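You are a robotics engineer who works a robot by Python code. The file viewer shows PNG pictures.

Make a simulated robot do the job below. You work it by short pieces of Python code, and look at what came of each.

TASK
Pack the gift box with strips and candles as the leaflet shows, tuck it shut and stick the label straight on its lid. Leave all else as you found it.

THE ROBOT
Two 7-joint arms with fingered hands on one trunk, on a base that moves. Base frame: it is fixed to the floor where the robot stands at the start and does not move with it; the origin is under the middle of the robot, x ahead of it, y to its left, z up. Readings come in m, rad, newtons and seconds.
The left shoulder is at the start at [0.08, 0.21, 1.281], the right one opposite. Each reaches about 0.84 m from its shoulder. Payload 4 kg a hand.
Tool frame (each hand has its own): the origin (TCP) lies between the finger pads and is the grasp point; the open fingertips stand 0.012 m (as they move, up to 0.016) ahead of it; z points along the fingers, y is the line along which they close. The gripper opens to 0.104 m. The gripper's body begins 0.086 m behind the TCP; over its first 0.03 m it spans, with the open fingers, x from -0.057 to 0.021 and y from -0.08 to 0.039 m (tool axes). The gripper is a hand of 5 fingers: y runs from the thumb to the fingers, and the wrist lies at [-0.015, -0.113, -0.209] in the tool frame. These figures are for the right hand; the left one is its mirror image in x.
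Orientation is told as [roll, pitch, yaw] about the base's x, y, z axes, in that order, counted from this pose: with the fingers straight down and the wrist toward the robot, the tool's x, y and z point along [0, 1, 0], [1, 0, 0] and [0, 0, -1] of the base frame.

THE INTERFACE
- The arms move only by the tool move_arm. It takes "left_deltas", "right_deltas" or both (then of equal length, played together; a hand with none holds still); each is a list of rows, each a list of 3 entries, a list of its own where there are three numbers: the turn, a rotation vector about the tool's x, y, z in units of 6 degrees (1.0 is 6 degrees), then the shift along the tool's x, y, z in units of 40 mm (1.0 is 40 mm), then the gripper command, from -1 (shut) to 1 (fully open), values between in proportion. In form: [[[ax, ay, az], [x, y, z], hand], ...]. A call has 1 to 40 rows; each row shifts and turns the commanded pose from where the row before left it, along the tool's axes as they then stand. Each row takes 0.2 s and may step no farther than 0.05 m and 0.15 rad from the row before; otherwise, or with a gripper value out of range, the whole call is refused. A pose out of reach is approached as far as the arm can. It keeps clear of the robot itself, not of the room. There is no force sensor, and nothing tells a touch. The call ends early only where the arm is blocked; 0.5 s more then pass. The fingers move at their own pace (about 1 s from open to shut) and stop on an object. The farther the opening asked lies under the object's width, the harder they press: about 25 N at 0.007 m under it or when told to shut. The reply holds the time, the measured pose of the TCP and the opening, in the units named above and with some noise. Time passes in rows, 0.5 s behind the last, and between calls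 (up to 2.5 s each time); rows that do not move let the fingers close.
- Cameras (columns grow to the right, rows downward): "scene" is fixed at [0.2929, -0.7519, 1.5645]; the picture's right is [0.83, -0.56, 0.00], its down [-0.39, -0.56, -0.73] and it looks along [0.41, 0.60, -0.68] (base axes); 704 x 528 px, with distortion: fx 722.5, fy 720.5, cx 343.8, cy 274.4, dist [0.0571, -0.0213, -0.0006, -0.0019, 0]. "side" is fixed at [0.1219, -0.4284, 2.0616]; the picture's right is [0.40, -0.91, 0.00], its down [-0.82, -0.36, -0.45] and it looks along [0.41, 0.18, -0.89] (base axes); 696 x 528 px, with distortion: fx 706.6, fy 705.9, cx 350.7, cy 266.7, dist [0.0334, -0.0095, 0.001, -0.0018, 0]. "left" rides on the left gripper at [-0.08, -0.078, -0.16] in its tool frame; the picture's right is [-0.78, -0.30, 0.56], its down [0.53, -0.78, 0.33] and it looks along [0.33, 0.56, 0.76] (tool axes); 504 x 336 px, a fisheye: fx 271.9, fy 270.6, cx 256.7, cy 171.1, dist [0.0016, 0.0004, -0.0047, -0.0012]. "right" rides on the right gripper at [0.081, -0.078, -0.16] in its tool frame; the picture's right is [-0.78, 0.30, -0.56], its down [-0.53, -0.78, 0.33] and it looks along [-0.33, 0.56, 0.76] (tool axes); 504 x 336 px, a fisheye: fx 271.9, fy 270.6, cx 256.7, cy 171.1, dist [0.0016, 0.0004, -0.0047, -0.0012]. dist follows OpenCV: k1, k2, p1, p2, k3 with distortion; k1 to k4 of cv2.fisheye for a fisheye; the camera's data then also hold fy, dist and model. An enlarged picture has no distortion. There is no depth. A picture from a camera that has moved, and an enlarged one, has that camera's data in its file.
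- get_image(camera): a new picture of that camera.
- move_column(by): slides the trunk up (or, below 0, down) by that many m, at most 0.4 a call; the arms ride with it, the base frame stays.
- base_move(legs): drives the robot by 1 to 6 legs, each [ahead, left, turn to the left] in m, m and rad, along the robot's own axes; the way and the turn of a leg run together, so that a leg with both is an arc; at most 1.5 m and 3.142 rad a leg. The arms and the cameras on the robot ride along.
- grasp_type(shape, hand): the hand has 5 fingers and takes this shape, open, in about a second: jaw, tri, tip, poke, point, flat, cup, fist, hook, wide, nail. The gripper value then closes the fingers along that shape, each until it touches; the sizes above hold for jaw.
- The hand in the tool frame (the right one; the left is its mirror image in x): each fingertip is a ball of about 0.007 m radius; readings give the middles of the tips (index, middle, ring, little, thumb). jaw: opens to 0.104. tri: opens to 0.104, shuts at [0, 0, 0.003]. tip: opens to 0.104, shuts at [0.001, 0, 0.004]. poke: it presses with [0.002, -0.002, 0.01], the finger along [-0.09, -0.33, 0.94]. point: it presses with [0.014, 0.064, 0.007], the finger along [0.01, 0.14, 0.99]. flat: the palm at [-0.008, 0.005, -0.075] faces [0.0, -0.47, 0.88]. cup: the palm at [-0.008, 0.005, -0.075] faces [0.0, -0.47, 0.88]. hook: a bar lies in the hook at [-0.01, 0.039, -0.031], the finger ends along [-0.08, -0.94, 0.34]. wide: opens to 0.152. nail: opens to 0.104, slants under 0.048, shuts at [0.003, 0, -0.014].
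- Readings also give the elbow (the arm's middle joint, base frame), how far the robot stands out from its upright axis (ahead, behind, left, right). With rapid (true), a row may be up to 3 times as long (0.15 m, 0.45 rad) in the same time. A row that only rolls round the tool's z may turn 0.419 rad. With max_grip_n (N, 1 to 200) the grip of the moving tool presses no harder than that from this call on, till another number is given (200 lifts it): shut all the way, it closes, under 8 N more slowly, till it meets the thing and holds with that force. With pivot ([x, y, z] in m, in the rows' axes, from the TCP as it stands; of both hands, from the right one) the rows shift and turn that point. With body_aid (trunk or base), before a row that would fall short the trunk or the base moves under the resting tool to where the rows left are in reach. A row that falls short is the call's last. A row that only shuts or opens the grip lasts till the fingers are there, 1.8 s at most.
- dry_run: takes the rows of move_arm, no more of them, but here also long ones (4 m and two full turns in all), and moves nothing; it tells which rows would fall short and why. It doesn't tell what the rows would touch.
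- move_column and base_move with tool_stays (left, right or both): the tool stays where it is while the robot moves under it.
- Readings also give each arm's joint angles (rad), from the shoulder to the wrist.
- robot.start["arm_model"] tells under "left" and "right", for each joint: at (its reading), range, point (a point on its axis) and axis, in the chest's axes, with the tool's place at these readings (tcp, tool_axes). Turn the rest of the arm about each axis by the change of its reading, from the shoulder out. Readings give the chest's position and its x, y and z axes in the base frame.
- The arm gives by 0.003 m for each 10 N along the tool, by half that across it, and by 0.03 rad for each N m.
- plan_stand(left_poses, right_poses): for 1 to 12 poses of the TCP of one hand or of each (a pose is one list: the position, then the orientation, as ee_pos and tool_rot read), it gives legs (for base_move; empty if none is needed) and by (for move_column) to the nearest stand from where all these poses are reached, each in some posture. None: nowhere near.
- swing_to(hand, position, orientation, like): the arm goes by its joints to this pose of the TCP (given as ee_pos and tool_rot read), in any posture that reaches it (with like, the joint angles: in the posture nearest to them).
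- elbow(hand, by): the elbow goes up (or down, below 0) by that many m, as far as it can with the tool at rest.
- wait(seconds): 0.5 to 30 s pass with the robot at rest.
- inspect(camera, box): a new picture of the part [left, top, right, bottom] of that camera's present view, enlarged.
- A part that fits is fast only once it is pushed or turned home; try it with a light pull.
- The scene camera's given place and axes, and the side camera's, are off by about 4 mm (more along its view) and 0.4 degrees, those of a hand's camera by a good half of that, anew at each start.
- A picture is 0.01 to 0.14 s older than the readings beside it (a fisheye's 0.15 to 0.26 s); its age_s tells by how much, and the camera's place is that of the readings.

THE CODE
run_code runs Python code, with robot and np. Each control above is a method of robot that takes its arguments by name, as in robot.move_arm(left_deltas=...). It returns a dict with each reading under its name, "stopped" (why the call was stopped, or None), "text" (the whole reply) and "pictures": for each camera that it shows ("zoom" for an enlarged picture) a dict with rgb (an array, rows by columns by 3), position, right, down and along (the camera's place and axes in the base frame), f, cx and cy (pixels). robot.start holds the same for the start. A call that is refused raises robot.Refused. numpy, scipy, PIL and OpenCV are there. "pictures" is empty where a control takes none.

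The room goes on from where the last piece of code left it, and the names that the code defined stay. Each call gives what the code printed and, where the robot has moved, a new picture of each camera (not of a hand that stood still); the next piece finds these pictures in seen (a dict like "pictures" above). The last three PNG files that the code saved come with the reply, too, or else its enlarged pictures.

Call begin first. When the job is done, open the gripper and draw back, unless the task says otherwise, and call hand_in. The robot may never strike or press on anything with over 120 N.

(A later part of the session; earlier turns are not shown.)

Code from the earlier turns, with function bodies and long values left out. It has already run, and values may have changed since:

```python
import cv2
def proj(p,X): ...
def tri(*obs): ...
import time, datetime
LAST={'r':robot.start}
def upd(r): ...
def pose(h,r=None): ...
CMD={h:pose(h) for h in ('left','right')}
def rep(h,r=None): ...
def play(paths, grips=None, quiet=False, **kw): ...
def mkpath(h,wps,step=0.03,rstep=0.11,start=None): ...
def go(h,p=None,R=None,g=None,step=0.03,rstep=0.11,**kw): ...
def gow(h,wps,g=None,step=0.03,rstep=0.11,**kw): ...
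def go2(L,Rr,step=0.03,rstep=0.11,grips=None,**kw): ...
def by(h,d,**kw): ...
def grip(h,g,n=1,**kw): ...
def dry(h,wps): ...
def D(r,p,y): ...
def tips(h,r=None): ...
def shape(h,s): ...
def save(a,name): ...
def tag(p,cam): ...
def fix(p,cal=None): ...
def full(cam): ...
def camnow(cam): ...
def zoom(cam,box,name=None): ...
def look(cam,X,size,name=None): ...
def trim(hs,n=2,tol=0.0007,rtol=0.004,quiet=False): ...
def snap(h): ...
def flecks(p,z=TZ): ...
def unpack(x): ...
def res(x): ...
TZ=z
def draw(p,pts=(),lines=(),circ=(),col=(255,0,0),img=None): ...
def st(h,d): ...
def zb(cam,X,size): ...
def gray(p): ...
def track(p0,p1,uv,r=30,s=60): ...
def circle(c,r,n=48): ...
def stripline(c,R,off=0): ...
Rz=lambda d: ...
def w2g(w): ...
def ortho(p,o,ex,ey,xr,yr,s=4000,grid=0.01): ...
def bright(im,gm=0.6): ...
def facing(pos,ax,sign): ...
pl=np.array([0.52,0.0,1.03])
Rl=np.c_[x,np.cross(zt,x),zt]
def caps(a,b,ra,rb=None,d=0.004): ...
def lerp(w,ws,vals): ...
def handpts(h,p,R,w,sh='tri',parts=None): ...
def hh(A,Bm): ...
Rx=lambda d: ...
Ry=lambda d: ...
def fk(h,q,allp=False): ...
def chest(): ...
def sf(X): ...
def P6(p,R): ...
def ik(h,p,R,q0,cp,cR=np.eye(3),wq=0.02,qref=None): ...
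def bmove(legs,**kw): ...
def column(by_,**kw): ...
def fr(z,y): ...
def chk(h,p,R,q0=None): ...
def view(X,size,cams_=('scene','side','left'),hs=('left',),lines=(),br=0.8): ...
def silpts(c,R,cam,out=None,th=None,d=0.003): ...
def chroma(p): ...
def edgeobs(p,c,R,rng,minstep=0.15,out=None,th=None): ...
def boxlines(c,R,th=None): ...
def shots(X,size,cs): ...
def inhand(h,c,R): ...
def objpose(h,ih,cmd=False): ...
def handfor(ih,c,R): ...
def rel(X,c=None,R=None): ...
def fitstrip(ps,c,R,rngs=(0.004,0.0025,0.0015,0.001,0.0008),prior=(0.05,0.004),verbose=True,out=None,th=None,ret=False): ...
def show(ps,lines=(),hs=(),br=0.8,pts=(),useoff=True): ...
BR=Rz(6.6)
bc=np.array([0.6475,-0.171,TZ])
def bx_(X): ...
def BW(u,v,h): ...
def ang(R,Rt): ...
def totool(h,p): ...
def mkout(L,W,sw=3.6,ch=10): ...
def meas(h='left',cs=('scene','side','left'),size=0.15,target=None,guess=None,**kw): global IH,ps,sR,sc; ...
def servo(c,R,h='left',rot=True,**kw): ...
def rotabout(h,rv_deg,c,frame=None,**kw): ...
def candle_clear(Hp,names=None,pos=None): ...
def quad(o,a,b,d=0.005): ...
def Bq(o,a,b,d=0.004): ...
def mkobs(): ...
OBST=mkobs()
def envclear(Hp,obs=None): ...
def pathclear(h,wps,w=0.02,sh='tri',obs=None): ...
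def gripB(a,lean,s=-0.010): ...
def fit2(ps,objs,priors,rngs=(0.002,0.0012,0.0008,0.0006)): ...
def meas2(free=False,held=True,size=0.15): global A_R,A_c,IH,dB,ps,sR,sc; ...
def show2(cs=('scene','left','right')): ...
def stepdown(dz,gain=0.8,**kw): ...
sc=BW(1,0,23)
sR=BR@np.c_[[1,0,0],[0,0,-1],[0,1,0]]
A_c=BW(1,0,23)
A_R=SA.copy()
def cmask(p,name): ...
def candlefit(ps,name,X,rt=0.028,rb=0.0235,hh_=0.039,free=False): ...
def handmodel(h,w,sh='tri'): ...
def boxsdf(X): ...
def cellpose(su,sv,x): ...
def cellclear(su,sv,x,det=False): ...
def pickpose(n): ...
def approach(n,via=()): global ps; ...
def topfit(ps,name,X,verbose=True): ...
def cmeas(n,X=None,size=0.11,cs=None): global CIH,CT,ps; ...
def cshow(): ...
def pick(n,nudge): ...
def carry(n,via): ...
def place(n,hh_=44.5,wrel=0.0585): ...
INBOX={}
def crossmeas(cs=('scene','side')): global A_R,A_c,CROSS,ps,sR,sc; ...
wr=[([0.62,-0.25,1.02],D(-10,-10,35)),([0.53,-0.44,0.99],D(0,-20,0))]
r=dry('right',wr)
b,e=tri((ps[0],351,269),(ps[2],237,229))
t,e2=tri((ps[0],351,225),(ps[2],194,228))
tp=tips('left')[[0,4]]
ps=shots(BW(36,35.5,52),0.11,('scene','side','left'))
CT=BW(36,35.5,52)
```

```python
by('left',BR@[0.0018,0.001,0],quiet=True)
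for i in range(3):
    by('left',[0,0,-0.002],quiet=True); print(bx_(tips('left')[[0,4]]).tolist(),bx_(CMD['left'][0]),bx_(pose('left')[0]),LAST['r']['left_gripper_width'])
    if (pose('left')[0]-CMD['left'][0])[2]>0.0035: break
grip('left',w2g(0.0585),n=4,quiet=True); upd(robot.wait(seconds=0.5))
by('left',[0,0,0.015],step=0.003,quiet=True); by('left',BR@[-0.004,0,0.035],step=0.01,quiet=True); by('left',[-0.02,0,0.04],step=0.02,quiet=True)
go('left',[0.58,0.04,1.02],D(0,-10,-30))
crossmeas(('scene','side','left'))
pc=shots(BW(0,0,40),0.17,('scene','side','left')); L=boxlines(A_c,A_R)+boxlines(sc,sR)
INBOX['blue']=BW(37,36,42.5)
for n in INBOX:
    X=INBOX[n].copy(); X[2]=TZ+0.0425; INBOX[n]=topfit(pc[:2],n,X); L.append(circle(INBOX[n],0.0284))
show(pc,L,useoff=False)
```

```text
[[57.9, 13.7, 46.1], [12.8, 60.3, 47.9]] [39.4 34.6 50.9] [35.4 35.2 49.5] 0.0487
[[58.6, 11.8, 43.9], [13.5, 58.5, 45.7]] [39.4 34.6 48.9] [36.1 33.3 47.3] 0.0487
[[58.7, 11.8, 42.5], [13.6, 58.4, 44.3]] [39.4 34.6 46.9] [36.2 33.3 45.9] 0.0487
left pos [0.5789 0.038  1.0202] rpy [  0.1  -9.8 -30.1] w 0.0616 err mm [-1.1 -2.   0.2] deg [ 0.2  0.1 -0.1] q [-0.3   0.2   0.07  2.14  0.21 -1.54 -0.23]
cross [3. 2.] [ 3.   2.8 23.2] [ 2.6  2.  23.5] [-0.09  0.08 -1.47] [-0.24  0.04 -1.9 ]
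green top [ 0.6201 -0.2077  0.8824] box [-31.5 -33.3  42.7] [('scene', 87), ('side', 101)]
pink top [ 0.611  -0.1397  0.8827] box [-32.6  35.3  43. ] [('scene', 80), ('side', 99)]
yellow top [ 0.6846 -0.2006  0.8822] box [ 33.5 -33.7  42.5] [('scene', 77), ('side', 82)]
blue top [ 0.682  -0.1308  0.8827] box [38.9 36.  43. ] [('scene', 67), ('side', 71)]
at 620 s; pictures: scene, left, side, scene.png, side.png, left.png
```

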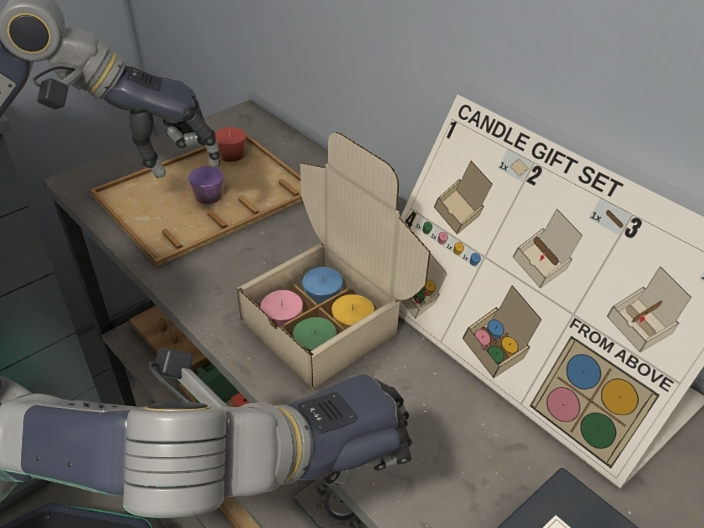

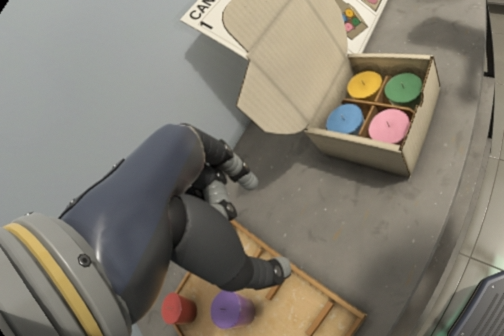

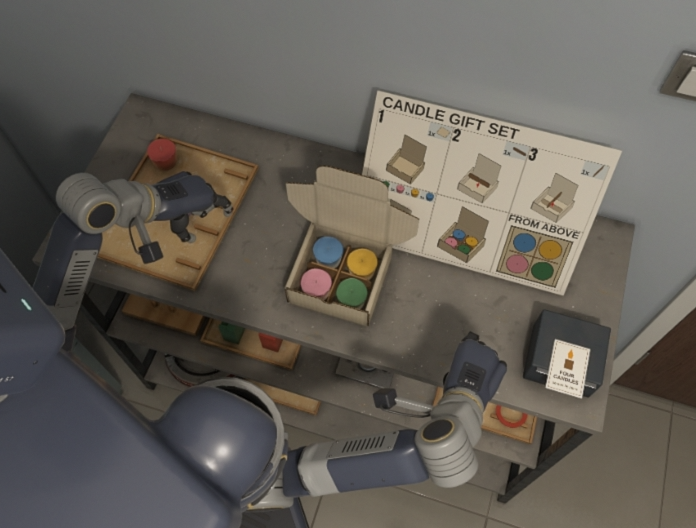

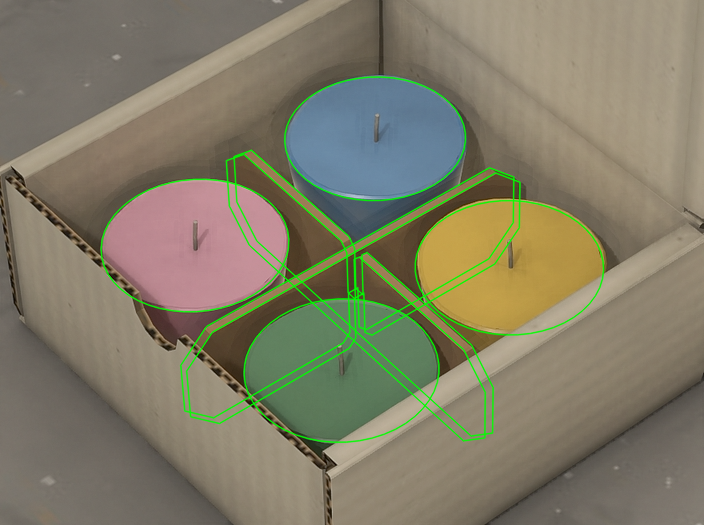

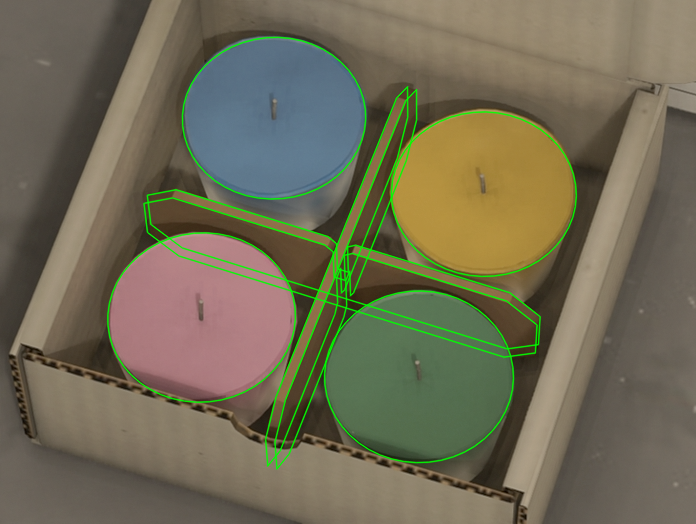

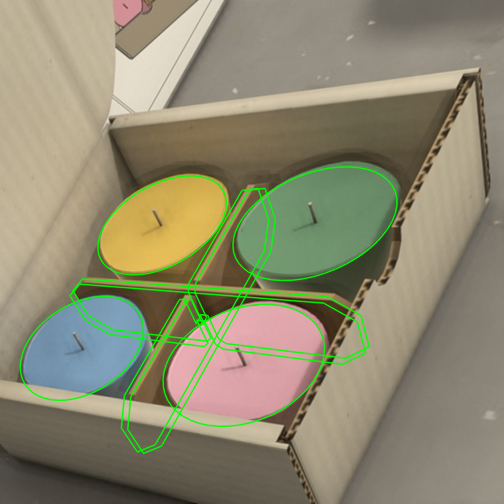

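```python
go2(([0.55,0.0,1.04],D(0,-35,-15)),([0.53,-0.40,1.02],D(0,-35,25)),quiet=True); upd(robot.wait(seconds=0.8))
Lq=shots(BW(72,0,160),0.27,('scene','side','left','right'))
for p in Lq[:2]:
    save(ortho(dict(p,rgb=bright(p['rgb'],0.8)),BW(72,0,65),-BR[:,1],[0,0,-1],(-0.135,0.135),(-0.21,0.01),s=3200),p['cam']+'.png')
p=Lq[2]; save(ortho(dict(p,rgb=bright(p['rgb'],0.8)),BW(72,0,65),-BR[:,1],[0,0,-1],(-0.135,0.135),(-0.21,0.01),s=3200),p['cam']+'.png')
```

```text
at 623 s; pictures: scene, right, left, side, scene.png, side.png, left.png
```

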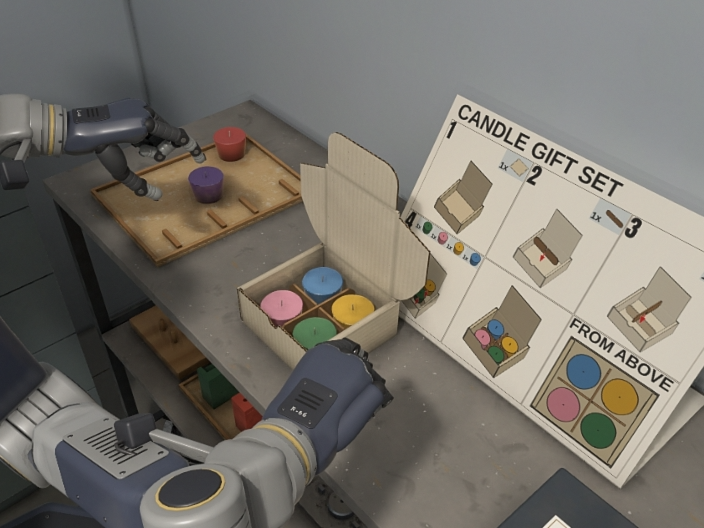

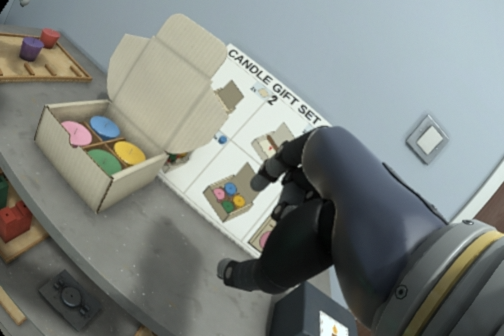

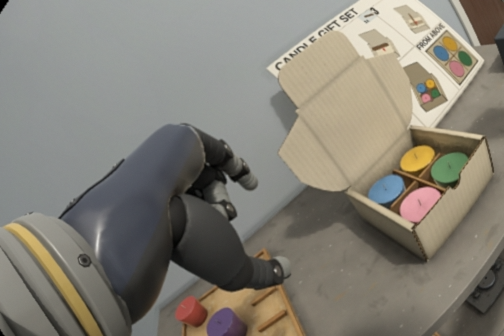

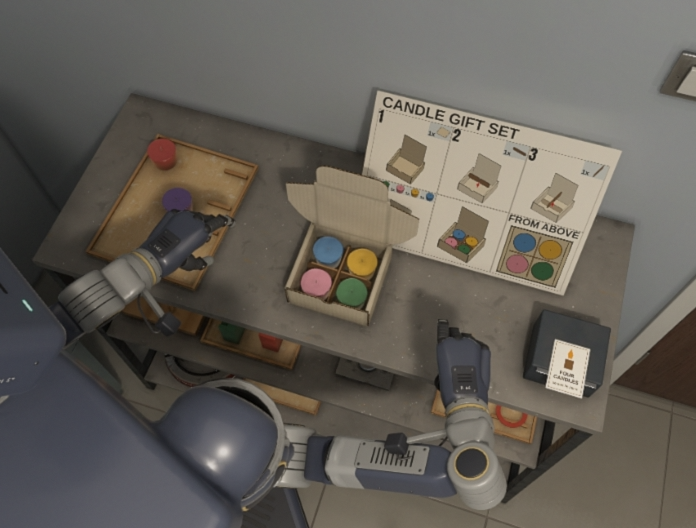

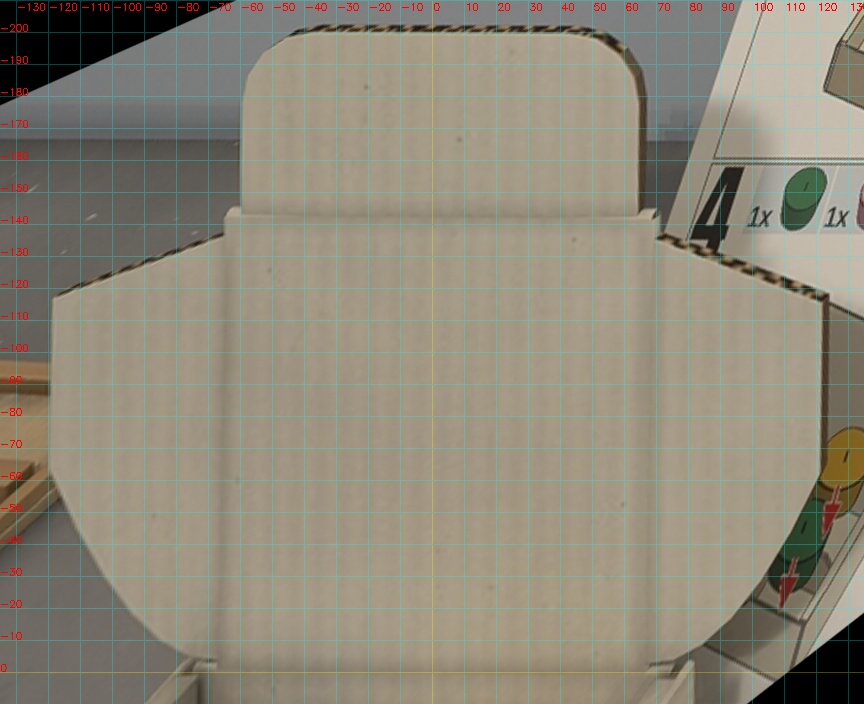

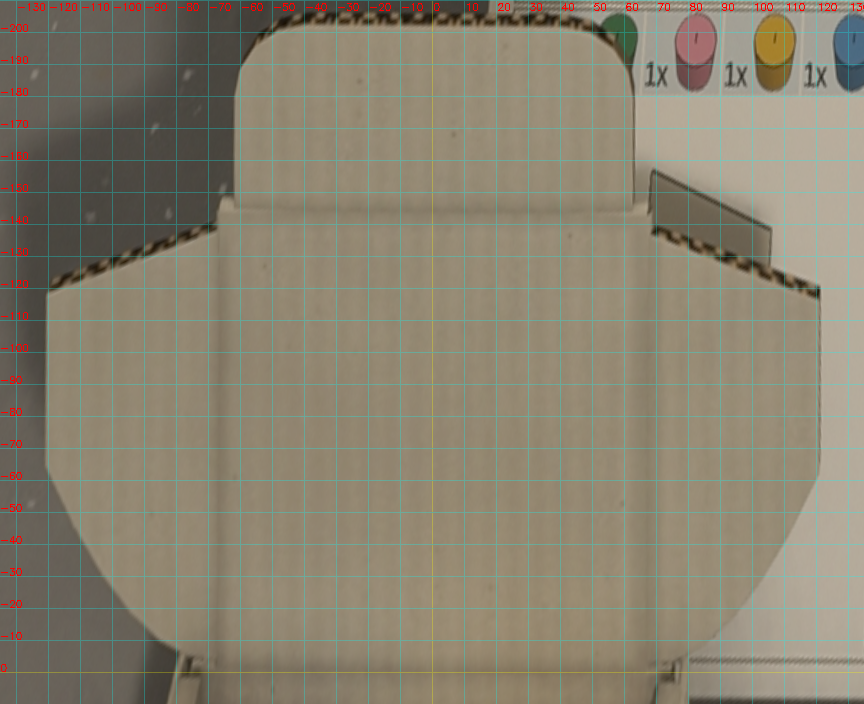

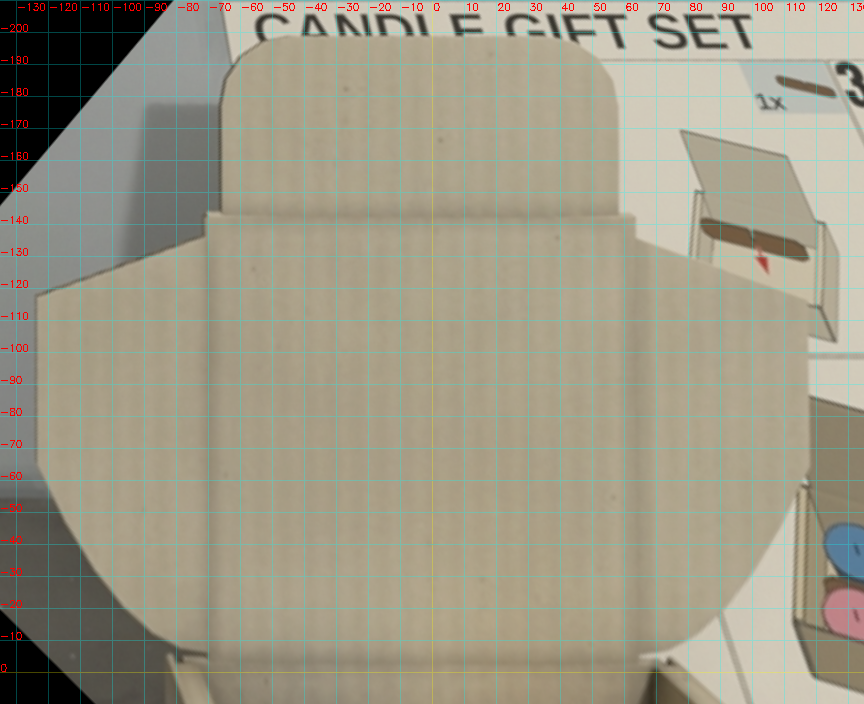

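```python
HU,HH,LT,LV=72.0,64.5,141.5,67.0
SIDE=np.array([(0,3),(8,4),(18,8),(28,17),(38,31),(46,45),(54,62),(54,116),(0,135)],float)
aa=np.deg2rad(np.linspace(0,90,7)); TUCK=np.array([(62,0)]+[(42+20*np.cos(a),37+20*np.sin(a)) for a in aa]+[(-42-20*np.cos(a),37+20*np.sin(a)) for a in aa[::-1]]+[(-62,0)])
def lidax(th):
    t=np.deg2rad(th); return np.array([-np.cos(t),0,np.sin(t)]),np.array([-np.sin(t),0,-np.cos(t)])
EV=np.array([0,1.,0]); H0=np.array([HU,0,HH])
def sidept(th,ph,s,d,t,o=0):
    et,en=lidax(th); a=np.deg2rad(ph); ed=s*EV*np.cos(a)+en*np.sin(a); eo=s*EV*np.sin(a)-en*np.cos(a)
    return H0+s*LV*EV+np.multiply.outer(t,et)+np.multiply.outer(d,ed)+o*eo
def tuckpt(th,ps_,v,d,o=0):
    et,en=lidax(th); a=np.deg2rad(ps_); ed=et*np.cos(a)+en*np.sin(a); eo=et*np.sin(a)-en*np.cos(a)
    return H0+LT*et+np.multiply.outer(v,EV)+np.multiply.outer(d,ed)+o*eo
def lidpt(th,v,t,o=0):
    et,en=lidax(th); return H0+np.multiply.outer(t,et)+np.multiply.outer(v,EV)-o*en
def W(X): return bc+np.array(X)@BR.T/1000
LID=dict(th=91.,L=0.,R=0.,T=0.)
def lidlines(s=None):
    s=s or LID
    return [W(sidept(s['th'],s['L'],1,SIDE[:,0],SIDE[:,1])),W(sidept(s['th'],s['R'],-1,SIDE[:,0],SIDE[:,1])),W(tuckpt(s['th'],s['T'],TUCK[:,0],TUCK[:,1])),
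            W(lidpt(s['th'],np.array([-LV,-LV,LV,LV,-LV]),np.array([0,LT,LT,0,0])))]
def rimlines(): return [W([(-73.5,-80,65),(-73.5,80,65),(71.5,80,65),(71.5,-80,65),(-73.5,-80,65)]),W([(-73.5,-80,65),(-73.5,-80,0),(71.5,-80,0)]),W([(-73.5,80,65),(-73.5,80,0),(-73.5,-80,0)])]
def dens(L,d=0.003):
    P_=[];T_=[]
    for a,b in zip(L[:-1],L[1:]):
        n=max(1,int(np.linalg.norm(b-a)/d)); P_+=[a+(b-a)*(i+.5)/n for i in range(n)]; T_+=[(b-a)/np.linalg.norm(b-a)]*n
    return np.array(P_),np.array(T_)
def grads(p):
    if '_g' not in p:
        ppm=p['f']/np.linalg.norm(BW(0,0,120)-p['position']); im=np.log(p['rgb'].astype(np.float32)+8)
        ch=[cv2.GaussianBlur(c,(0,0),0.0009*ppm)*0.002*ppm for c in (im.mean(2),(im[...,0]-im[...,2])*2.5)]
        p['_g']=[(cv2.Sobel(c,cv2.CV_32F,1,0)/8,cv2.Sobel(c,cv2.CV_32F,0,1)/8) for c in ch]
    return p['_g']
def escore(ps,L):
    P_,T_=dens(L); tot=0
    for p in ps:
        uv=proj(p,P_); t=proj(p,P_+T_*0.001)-uv; t/=np.linalg.norm(t,axis=1)[:,None]+1e-9; u=uv.astype(np.float32); v=0
        for gx,gy in grads(p):
            a=cv2.remap(gx,u[:,:1],u[:,1:],cv2.INTER_LINEAR)[:,0]; b=cv2.remap(gy,u[:,:1],u[:,1:],cv2.INTER_LINEAR)[:,0]
            v=v+np.abs(a*t[:,1]-b*t[:,0])-np.abs(a*t[:,0]+b*t[:,1])
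        tot+=np.tanh(v/0.12).sum()
    return tot
def lidmeas(cs=('scene','side'),rng=dict(th=6,L=15,R=15,T=15),size=0.30,showc=True,wait=0.6,**guess):
    global ps
    if wait: upd(robot.wait(seconds=wait))
    LID.update(guess); ctr=W(lidpt(LID['th'],0.,75.))*0.75+BW(0,0,65)*0.25
    ps=shots(ctr,size,cs); best=None
    def part(k,th):
        i='LRT'.index(k); o=[(escore(ps,lidlines({**LID,'th':th,k:a})[i]),a) for a in LID[k]+np.arange(-rng.get(k,0),rng.get(k,0)+.1,1.5)]
        return max(o)
    for th in LID['th']+np.arange(-rng.get('th',0),rng.get('th',0)+.1,0.75):
        o={k:part(k,th) for k in 'LRT'}; s=sum(v[0] for v in o.values())+escore(ps,lidlines({**LID,'th':th})[3][:4])
        if best is None or s>best[0]: best=(s,th,o)
    LID['th']=float(best[1]); LID.update({k:float(v[1]) for k,v in best[2].items()})
    print('lid',LID,'scores',{k:round(float(v[0])) for k,v in best[2].items()})
    if showc: show(ps,lidlines()+rimlines(),useoff=False)
t0=time.time(); lidmeas(('scene','side','left'),rng=dict(th=3,L=6,R=6,T=6)); print(time.time()-t0)
for h in('left','right'):
    shape(h,'point'); 
upd(robot.wait(seconds=1)); print(LAST['r']['left_fingertips'],LAST['r']['right_fingertips'])
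```

```text
Traceback (most recent call last):
  File "code83", line 52, in lidmeas
    o={k:part(k,th) for k in 'LRT'}; s=sum(v[0] for v in o.values())+escore(ps,lidlines({**LID,'th':th})[3][:4])
         ~~~~^^^^^^
  File "code83", line 49, in part
    i='LRT'.index(k); o=[(escore(ps,lidlines({**LID,'th':th,k:a})[i]),a) for a in LID[k]+np.arange(-rng.get(k,0),rng.get(k,0)+.1,1.5)]
                          ~~~~~~^^^^^^^^^^^^^^^^^^^^^^^^^^^^^^^^^^^^^
  File "code83", line 38, in escore
    for gx,gy in grads(p):
                 ~~~~~^^^
  File "code83", line 32, in grads
    p['_g']=[(cv2.Sobel(c,cv2.CV_32F,1,0)/8,cv2.Sobel(c,cv2.CV_32F,0,1)/8) for c in ch]
              ~~~~~~~~~^^^^^^^^^^^^^^^^^^
cv2.error: OpenCV(4.12.0) /io/opencv/modules/imgproc/src/filter.simd.hpp:3096: error: (-213:The function/feature is not implemented) Unsupported combination of buffer format (=6), and destination format (=5) in function 'getLinearColumnFilter'
at 624 s; pictures: scene, side, 1060_zoom.png, 1061_zoom.png, 1062_zoom.png
```

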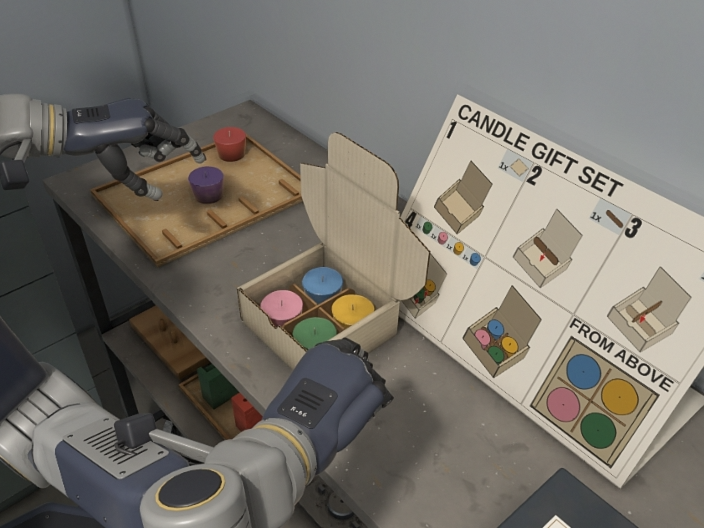

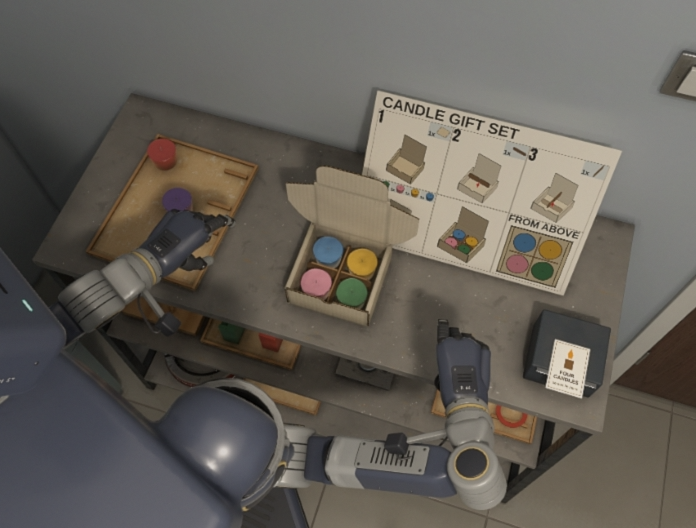

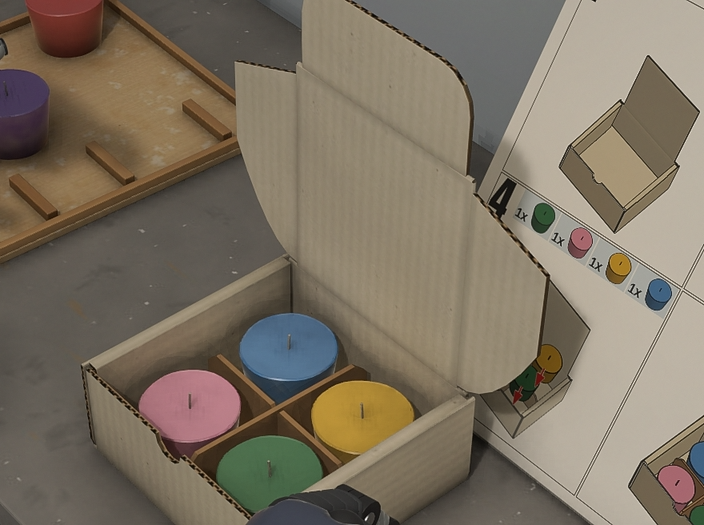

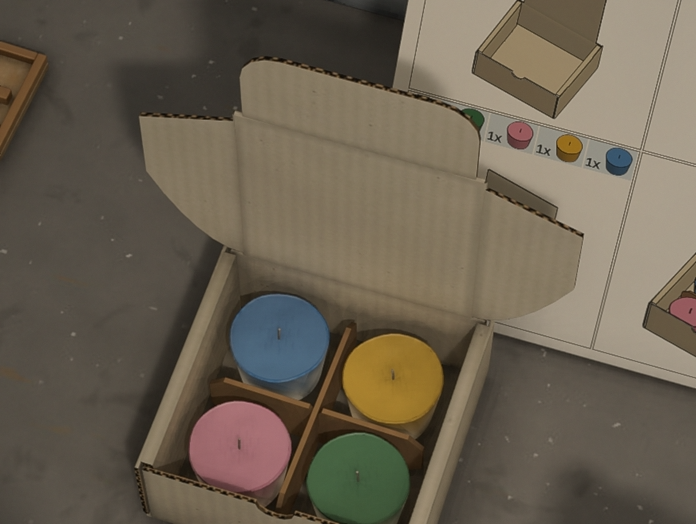

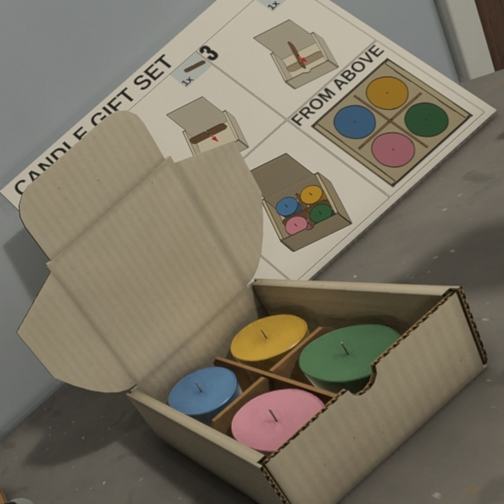

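```python
def grads(p):
    if '_g' not in p:
        ppm=float(p['f']/np.linalg.norm(BW(0,0,120)-p['position'])); im=np.log(p['rgb'].astype(np.float32)+8)
        ch=[(cv2.GaussianBlur(c,(0,0),0.0009*ppm)*0.002*ppm).astype(np.float32) for c in (im.mean(2),(im[...,0]-im[...,2])*2.5)]
        p['_g']=[(cv2.Sobel(c,cv2.CV_32F,1,0)/8,cv2.Sobel(c,cv2.CV_32F,0,1)/8) for c in ch]
    return p['_g']
t0=time.time(); lidmeas(('scene','side'),rng=dict(th=3,L=6,R=6,T=6),size=0.32); print(time.time()-t0)
go('left',pl,Rl,quiet=True)
for h in('left','right'): shape(h,'point')
upd(robot.wait(seconds=1)); print(LAST['r']['left_fingertips'],LAST['r']['right_fingertips'])
p,R=pose('left'); q=look('scene',p-R[:,2]*0.04,0.24); q['rgb']=bright(q['rgb'])
save(ortho(q,p-R[:,0]*0.012,R[:,1],R[:,2],(-0.07,0.08),(-0.11,0.02),s=4500),'prof.png')
```

```text
lid {'th': 90.25, 'L': -1.5, 'R': 0.0, 'T': -4.5} scores {'L': 120, 'R': 114, 'T': 117}
3.3764305114746094
left point [[-0.0145, 0.0658, -0.0019], [0.0099, -0.008, -0.0517], [0.0245, -0.0104, -0.0594], [0.0367, -0.0096, -0.0626], [-0.0173, 0.0317, -0.0265]] 0.0
right point [[0.0139, 0.0665, -0.0027], [-0.0096, -0.0065, -0.0543], [-0.0254, -0.0102, -0.0594], [-0.0363, -0.0102, -0.0618], [0.0196, 0.0332, -0.027]] 0.0
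[[-0.0131, 0.062, 0.0002], [0.0102, -0.007, -0.0581], [0.025, -0.0103, -0.0619], [0.0372, -0.0108, -0.0665], [-0.0177, 0.0305, -0.0263]] [[0.0132, 0.0627, -0.0005], [-0.0092, -0.0064, -0.0578], [-0.0249, -0.0094, -0.0624], [-0.037, -0.0106, -0.0675], [0.0178, 0.03, -0.0271]]
at 630 s; pictures: scene, right, left, side, scene.png, side.png, prof.png
```

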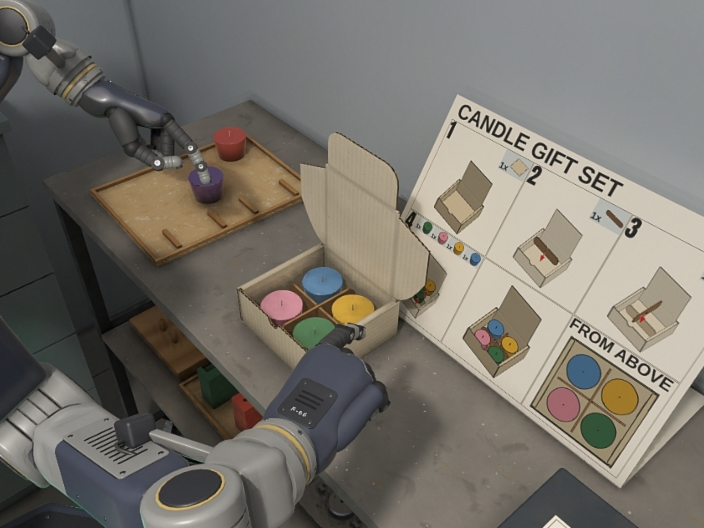

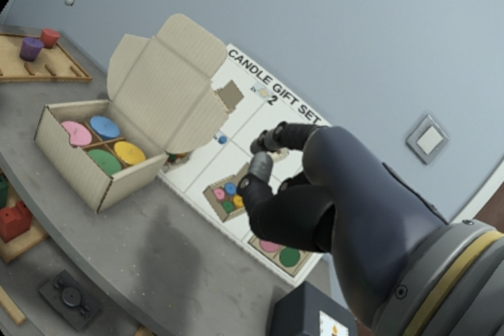

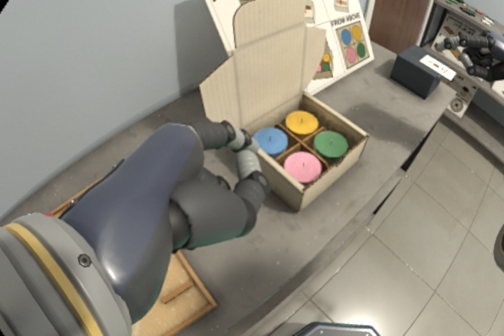

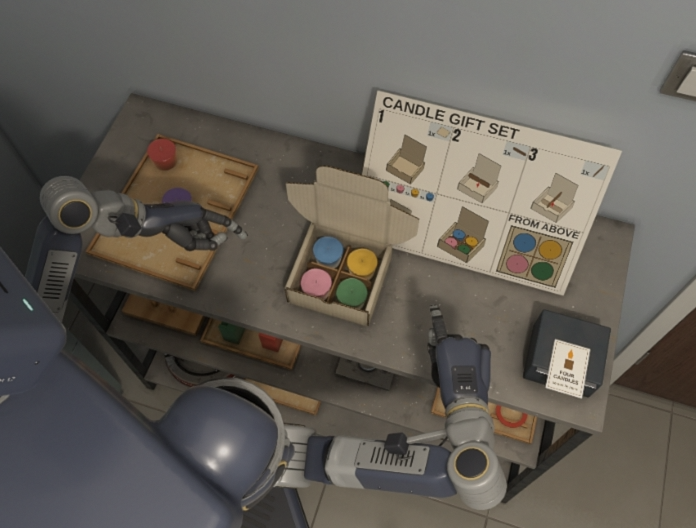

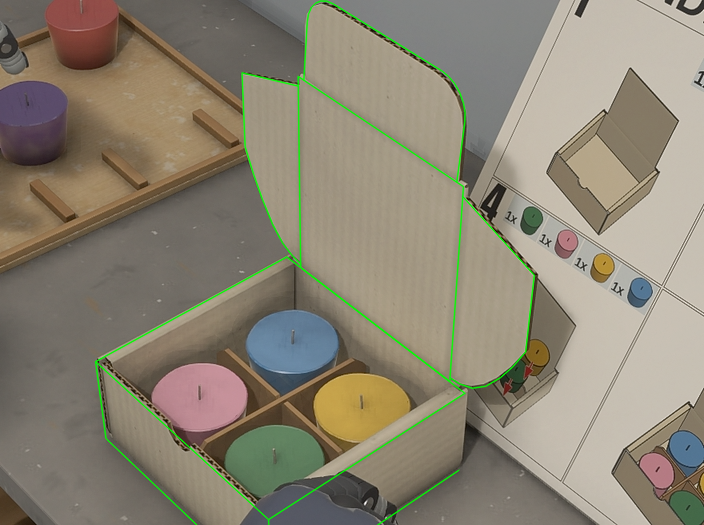

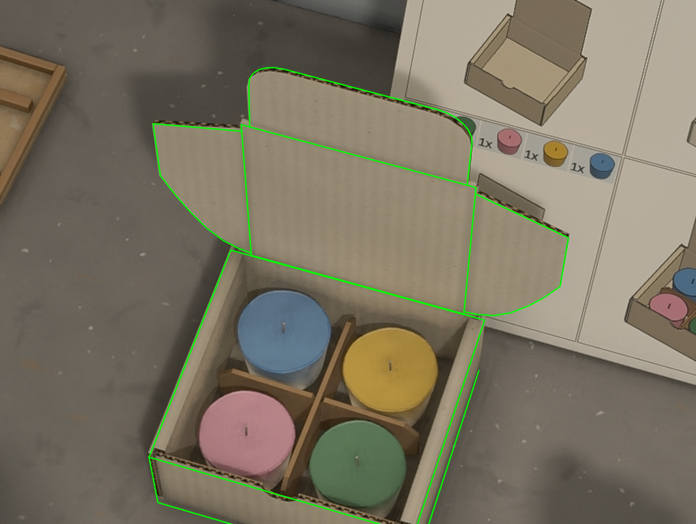

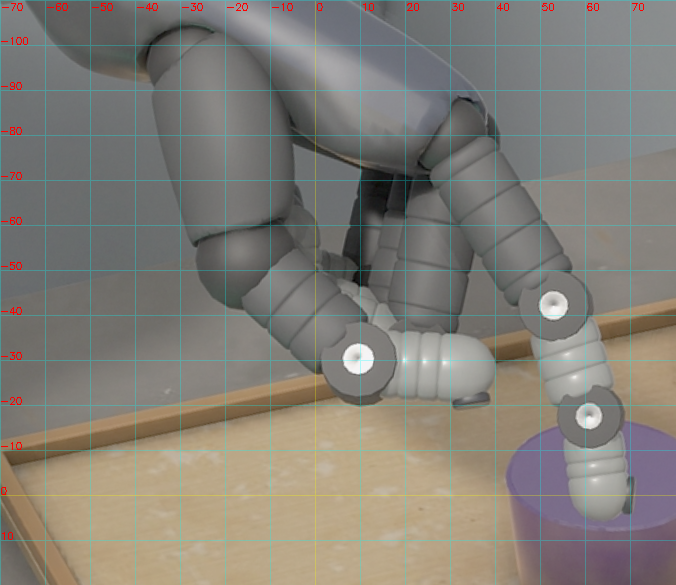

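```python
_hm2=handmodel
def handmodel(h,w,sh='tri'):
    if sh!='point': return _hm2(h,w,sh)
    P=_hm2('right',0.05,'tip')
    P['index']=np.vstack([caps((10,30,-80),(12,53,-42),8.5,8),caps((12,53,-42),(13,61,-17),7.8,7.2),caps((13,61,-17),(13,62.3,0),7.2,7)])
    P['thumb']=np.vstack([caps((8,-25,-92),(12,-17,-52),14,12),caps((12,-17,-52),(16,9,-30),11,9.5),caps((16,9,-30),(18,31,-27),9,8)])
    P['middle']=np.vstack([caps((-11,30,-80),(-10,24,-33),8.5,8),caps((-10,24,-33),(-9,-3,-39),8,7.5),caps((-9,-3,-39),(-9,-7,-57),7.5,7)])
    if h=='left':
        for k in P: P[k][:,0]*=-1
    return P
BALL={'left':np.array([-0.0132,0.0623,0.0]),'right':np.array([0.0132,0.0625,0.0])}
def fp(h,X,R): return W(X)-R@BALL[h],R      # pose that puts the index ball at box point X (mm)
def DB(r,p,y): return BR@D(r,p,y)
def ball(h): return bx_(tips(h)[0])
def lidobs(s=None):
    s=s or LID; O={'walls':OBST['walls'],'leaflet':OBST['leaflet']}
    from matplotlib.path import Path
    g=np.mgrid[0:55:3,0:136:3].reshape(2,-1).T.astype(float); g=np.vstack([g[Path(SIDE).contains_points(g)],dens(np.c_[SIDE,0*SIDE[:,0]],2)[0][:,:2]])
    O['L']=W(sidept(s['th'],s['L'],1,g[:,0],g[:,1])); O['R']=W(sidept(s['th'],s['R'],-1,g[:,0],g[:,1]))
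    g=np.mgrid[-62:63:3,0:58:3].reshape(2,-1).T.astype(float); g=np.vstack([g[Path(TUCK).contains_points(g)],dens(np.c_[TUCK,0*TUCK[:,0]],2)[0][:,:2]]); O['T']=W(tuckpt(s['th'],s['T'],g[:,0],g[:,1]))
    g=np.mgrid[-67:68:3,0:142:3].reshape(2,-1).T.astype(float); O['lid']=W(lidpt(s['th'],g[:,0],g[:,1])); return O
try: O_=lidobs()
except ImportError:
    class _P:
        def __init__(s,v): s.v=np.array(v,np.float32)
        def contains_points(s,g): return np.array([cv2.pointPolygonTest(s.v,(float(a),float(b)),False)>=0 for a,b in g])
    _gs=np.mgrid[0:55:3,0:136:3].reshape(2,-1).T.astype(float); _gs=np.vstack([_gs[_P(SIDE).contains_points(_gs)],dens(np.c_[SIDE,0*SIDE[:,0]],2)[0][:,:2]])
    _gt=np.mgrid[-62:63:3,0:58:3].reshape(2,-1).T.astype(float); _gt=np.vstack([_gt[_P(TUCK).contains_points(_gt)],dens(np.c_[TUCK,0*TUCK[:,0]],2)[0][:,:2]])
    _gl=np.mgrid[-67:68:3,0:142:3].reshape(2,-1).T.astype(float)
    def lidobs(s=None):
        s=s or LID
        return {'walls':OBST['walls'],'leaflet':OBST['leaflet'],'L':W(sidept(s['th'],s['L'],1,_gs[:,0],_gs[:,1])),'R':W(sidept(s['th'],s['R'],-1,_gs[:,0],_gs[:,1])),'T':W(tuckpt(s['th'],s['T'],_gt[:,0],_gt[:,1])),'lid':W(lidpt(s['th'],_gl[:,0],_gl[:,1]))}
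LID.update(th=90.7,L=0,R=0,T=-3)
go('right',[0.53,-0.46,1.0],D(0,-30,10),quiet=True)
column(0.05)
RL=DB(0,0,-10)
wl=[fp('left',(40,150,215),RL),fp('left',(92,140,200),RL),fp('left',(90,109,173),RL)]
print(pathclear('left',wl,0,'point',lidobs()))
r=dry('left',wl+[fp('left',sidept(90,a,1,42.,108.,8.5),RL) for a in (0,30,60,90,115)])
if 'every row' in r['text']:
    gow('left',wl,step=0.02,quiet=True); trim('left',n=1); print(ball('left'))
    go('left',*fp('left',(70,108,173),RL),step=0.003,quiet=True); print(ball('left'))
    lidmeas(size=0.32,th=88,L=5)
```

```text
None [0.1414, -0.0317, 1.3325]
(0.0085, 'L', 'index')
every row is in reach
left fingertips at the last pose, as now bent (base frame): [[0.671, -0.112, 1.012], [0.603, -0.084, 1.07], [0.601, -0.069, 1.074], [0.602, -0.057, 1.079], [0.64, -0.114, 1.038]]
left pos [ 0.6623 -0.0372  1.0124] rpy [ 0.1  0.1 -3.3] w 0.0958 err mm [-0.7 -1.7 -0.3] deg [0.1 0.1 0.1] q [-0.43  0.51 -0.14  1.57 -0.23 -1.5   0.46]
[ 88.9 107.6 172.3]
[ 70.5 108.8 171.1]
lid {'th': 84.25, 'L': -1.0, 'R': -1.5, 'T': -6.0} scores {'L': 95, 'R': 114, 'T': 112}
at 640 s; pictures: scene, right, left, side, scene.png, side.png
```

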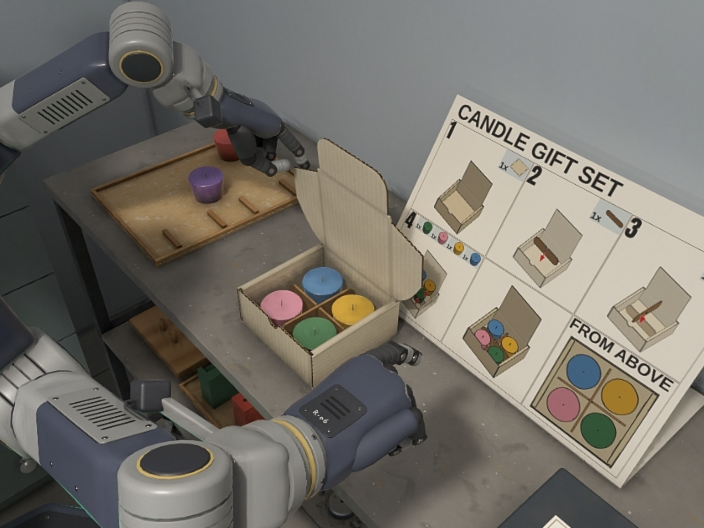

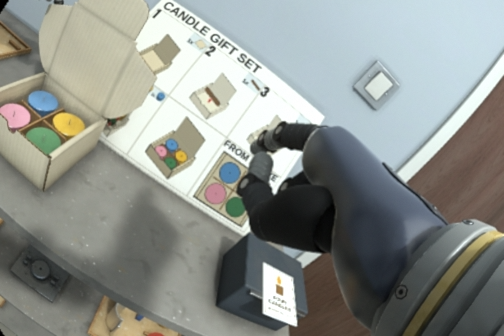

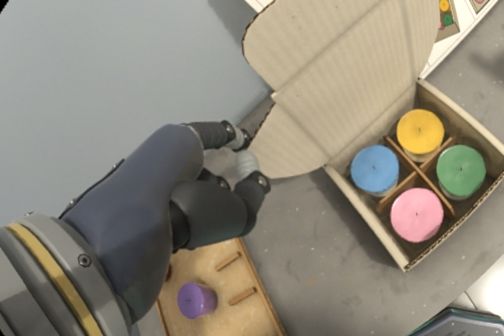

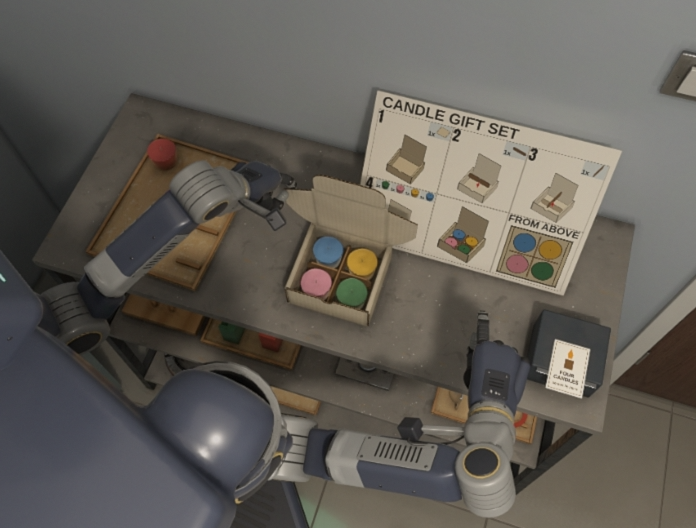

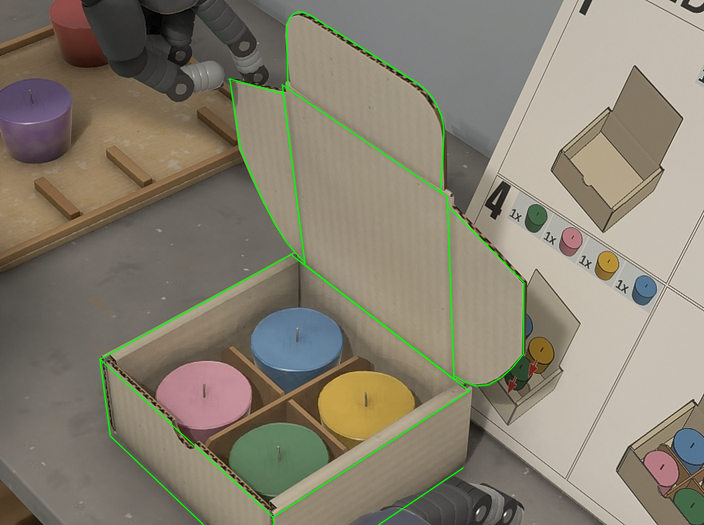

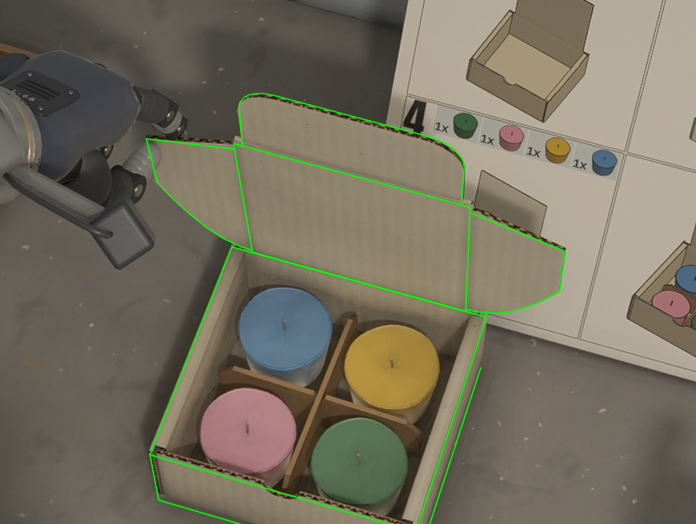

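```python
go('left',*fp('left',(90,109,173),RL),step=0.005,quiet=True); lidmeas(size=0.32,showc=False,rng=dict(th=6,L=3,R=3,T=3))
RR_=DB(0,-55,20)
wr=[fp('right',(-30,-120,190),RR_),fp('right',(20,-25,180),RR_),fp('right',lidpt(LID['th'],-15.,118.,-12),RR_)]
print(pathclear('right',wr,0,'point',lidobs()))
Hr=handpts('right',*fp('right',lidpt(90,-15.,118.,-8.5),RR_),0,'point')
print([hh(Hr,handpts('left',*fp('left',sidept(90,a,1,42.,108.,8.5),RL),0,'point')) for a in (60,90,120)],envclear(Hr,{'L':lidobs(dict(LID,th=90,L=125))['L']}))
r=dry('right',wr+[fp('right',lidpt(90,-15.,118.,-8.5),RR_)])
if 'every row' in r['text']:
    gow('right',wr,step=0.02,quiet=True); trim('right',n=1)
    go('right',*fp('right',lidpt(90,-15.,118.,-8.5),RR_),step=0.003,quiet=True); print(ball('right'))
    lidmeas(('scene','side','right'),size=0.32,th=89,rng=dict(th=4,L=3,R=3,T=3))
```

```text
lid {'th': 88.0, 'L': 0.5, 'R': 0.0, 'T': -4.5} scores {'L': 96, 'R': 113, 'T': 116}
(0.0051, 'lid', 'index')
[(0.0994, 'index', 'index'), (0.0831, 'index', 'index'), (0.0618, 'index', 'index')] (0.0524, 'L', 'thumb')
every row is in reach
right fingertips at the last pose, as now bent (base frame): [[0.712, -0.178, 1.022], [0.645, -0.239, 0.999], [0.646, -0.255, 1.0], [0.649, -0.267, 1.002], [0.674, -0.193, 1.012]]
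right pos [ 0.6779 -0.2089  0.9714] rpy [ -0.3 -54.8  26.7] w 0.0958 err mm [-0.7 -1.6  0.9] deg [-0.2  0.1 -0.1] q [-0.15 -0.05  0.46  1.44  1.82 -0.8  -1.86]
[ 63.9 -17.2 184.6]
lid {'th': 90.25, 'L': -1.0, 'R': 0.0, 'T': -4.5} scores {'L': 152, 'R': 139, 'T': 163}
at 649 s; pictures: scene, right, left, side, scene.png, side.png, right.png
```

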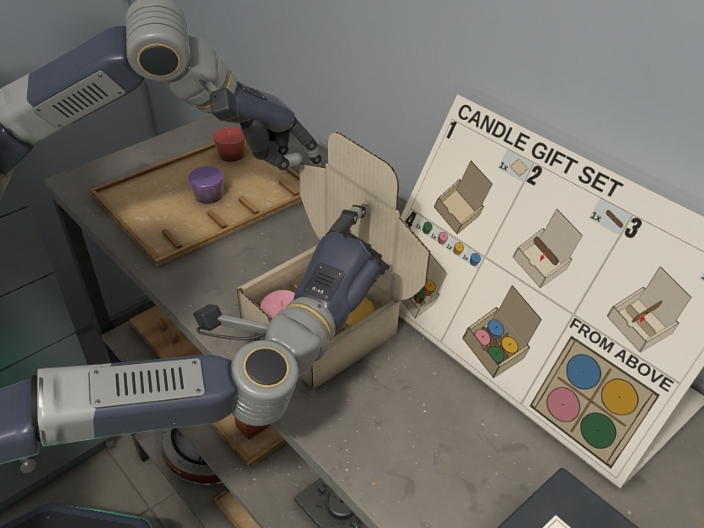

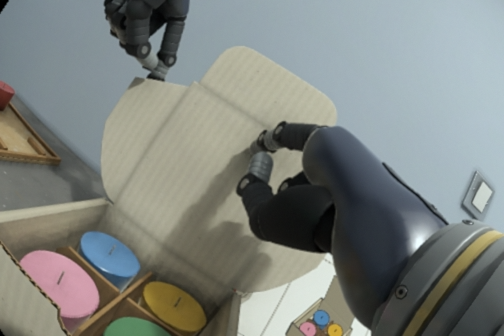

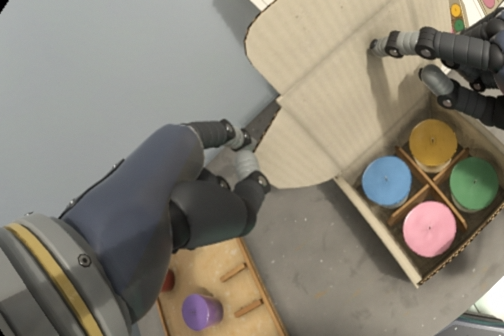

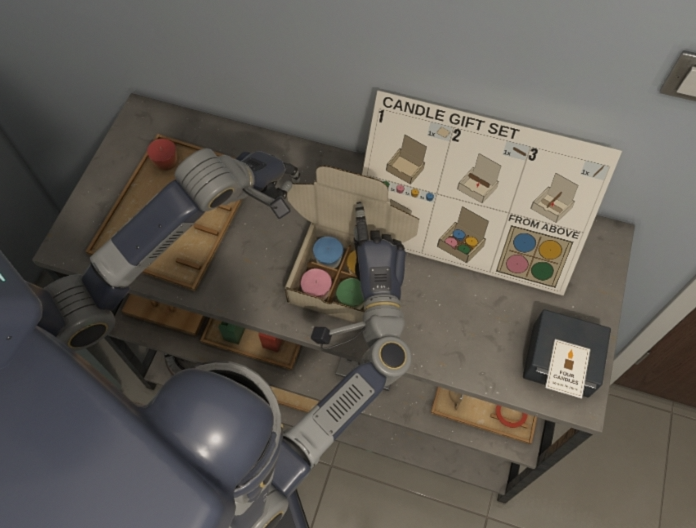

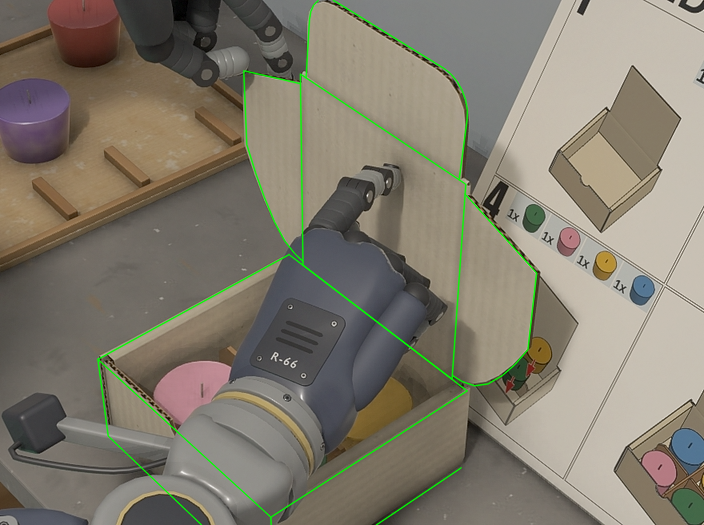

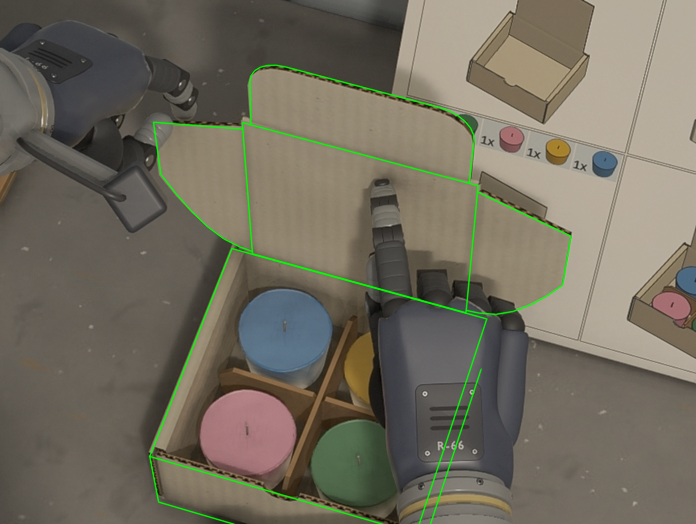

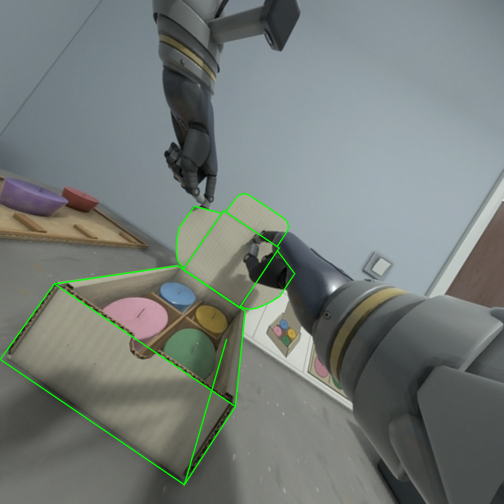

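```python
gow('right',[fp('right',lidpt(90,-15.,118.,-12),RR_),fp('right',lidpt(90,40.,118.,-12),RR_),fp('right',lidpt(90,40.,118.,-8.5),RR_)],step=0.012,quiet=True); print(ball('right'))
def sweep(h,s,a0,a1,R,th=90,d=42.,t=108.,da=5):
    n=int(np.ceil(abs(a1-a0)/da)); return play({h:[fp(h,sidept(th,a,s,d,t,8.7),R) for a in np.linspace(a0,a1,n+1)]},quiet=True)
sweep('left',1,-5,20,RL,da=2.5); lidmeas(('scene','side','right'),size=0.32,L=18,rng=dict(th=3,L=18,R=0,T=0),showc=False)
sweep('left',1,20,45,RL,da=2.5); lidmeas(('scene','side','right'),size=0.32,L=43,rng=dict(th=3,L=18,R=0,T=0)); print(ball('left'),ball('right'))
```

```text
[ 64.   38.6 183.8]
lid {'th': 91.75, 'L': 31.5, 'R': 0.0, 'T': -4.5} scores {'L': 81, 'R': -4, 'T': 100}
lid {'th': 88.75, 'L': 34.0, 'R': 0.0, 'T': -4.5} scores {'L': 75, 'R': -14, 'T': 40}
[ 48.7 103.  171.5] [ 63.4  38.5 185.6]
at 657 s; pictures: scene, right, left, side, scene.png, side.png, right.png
```

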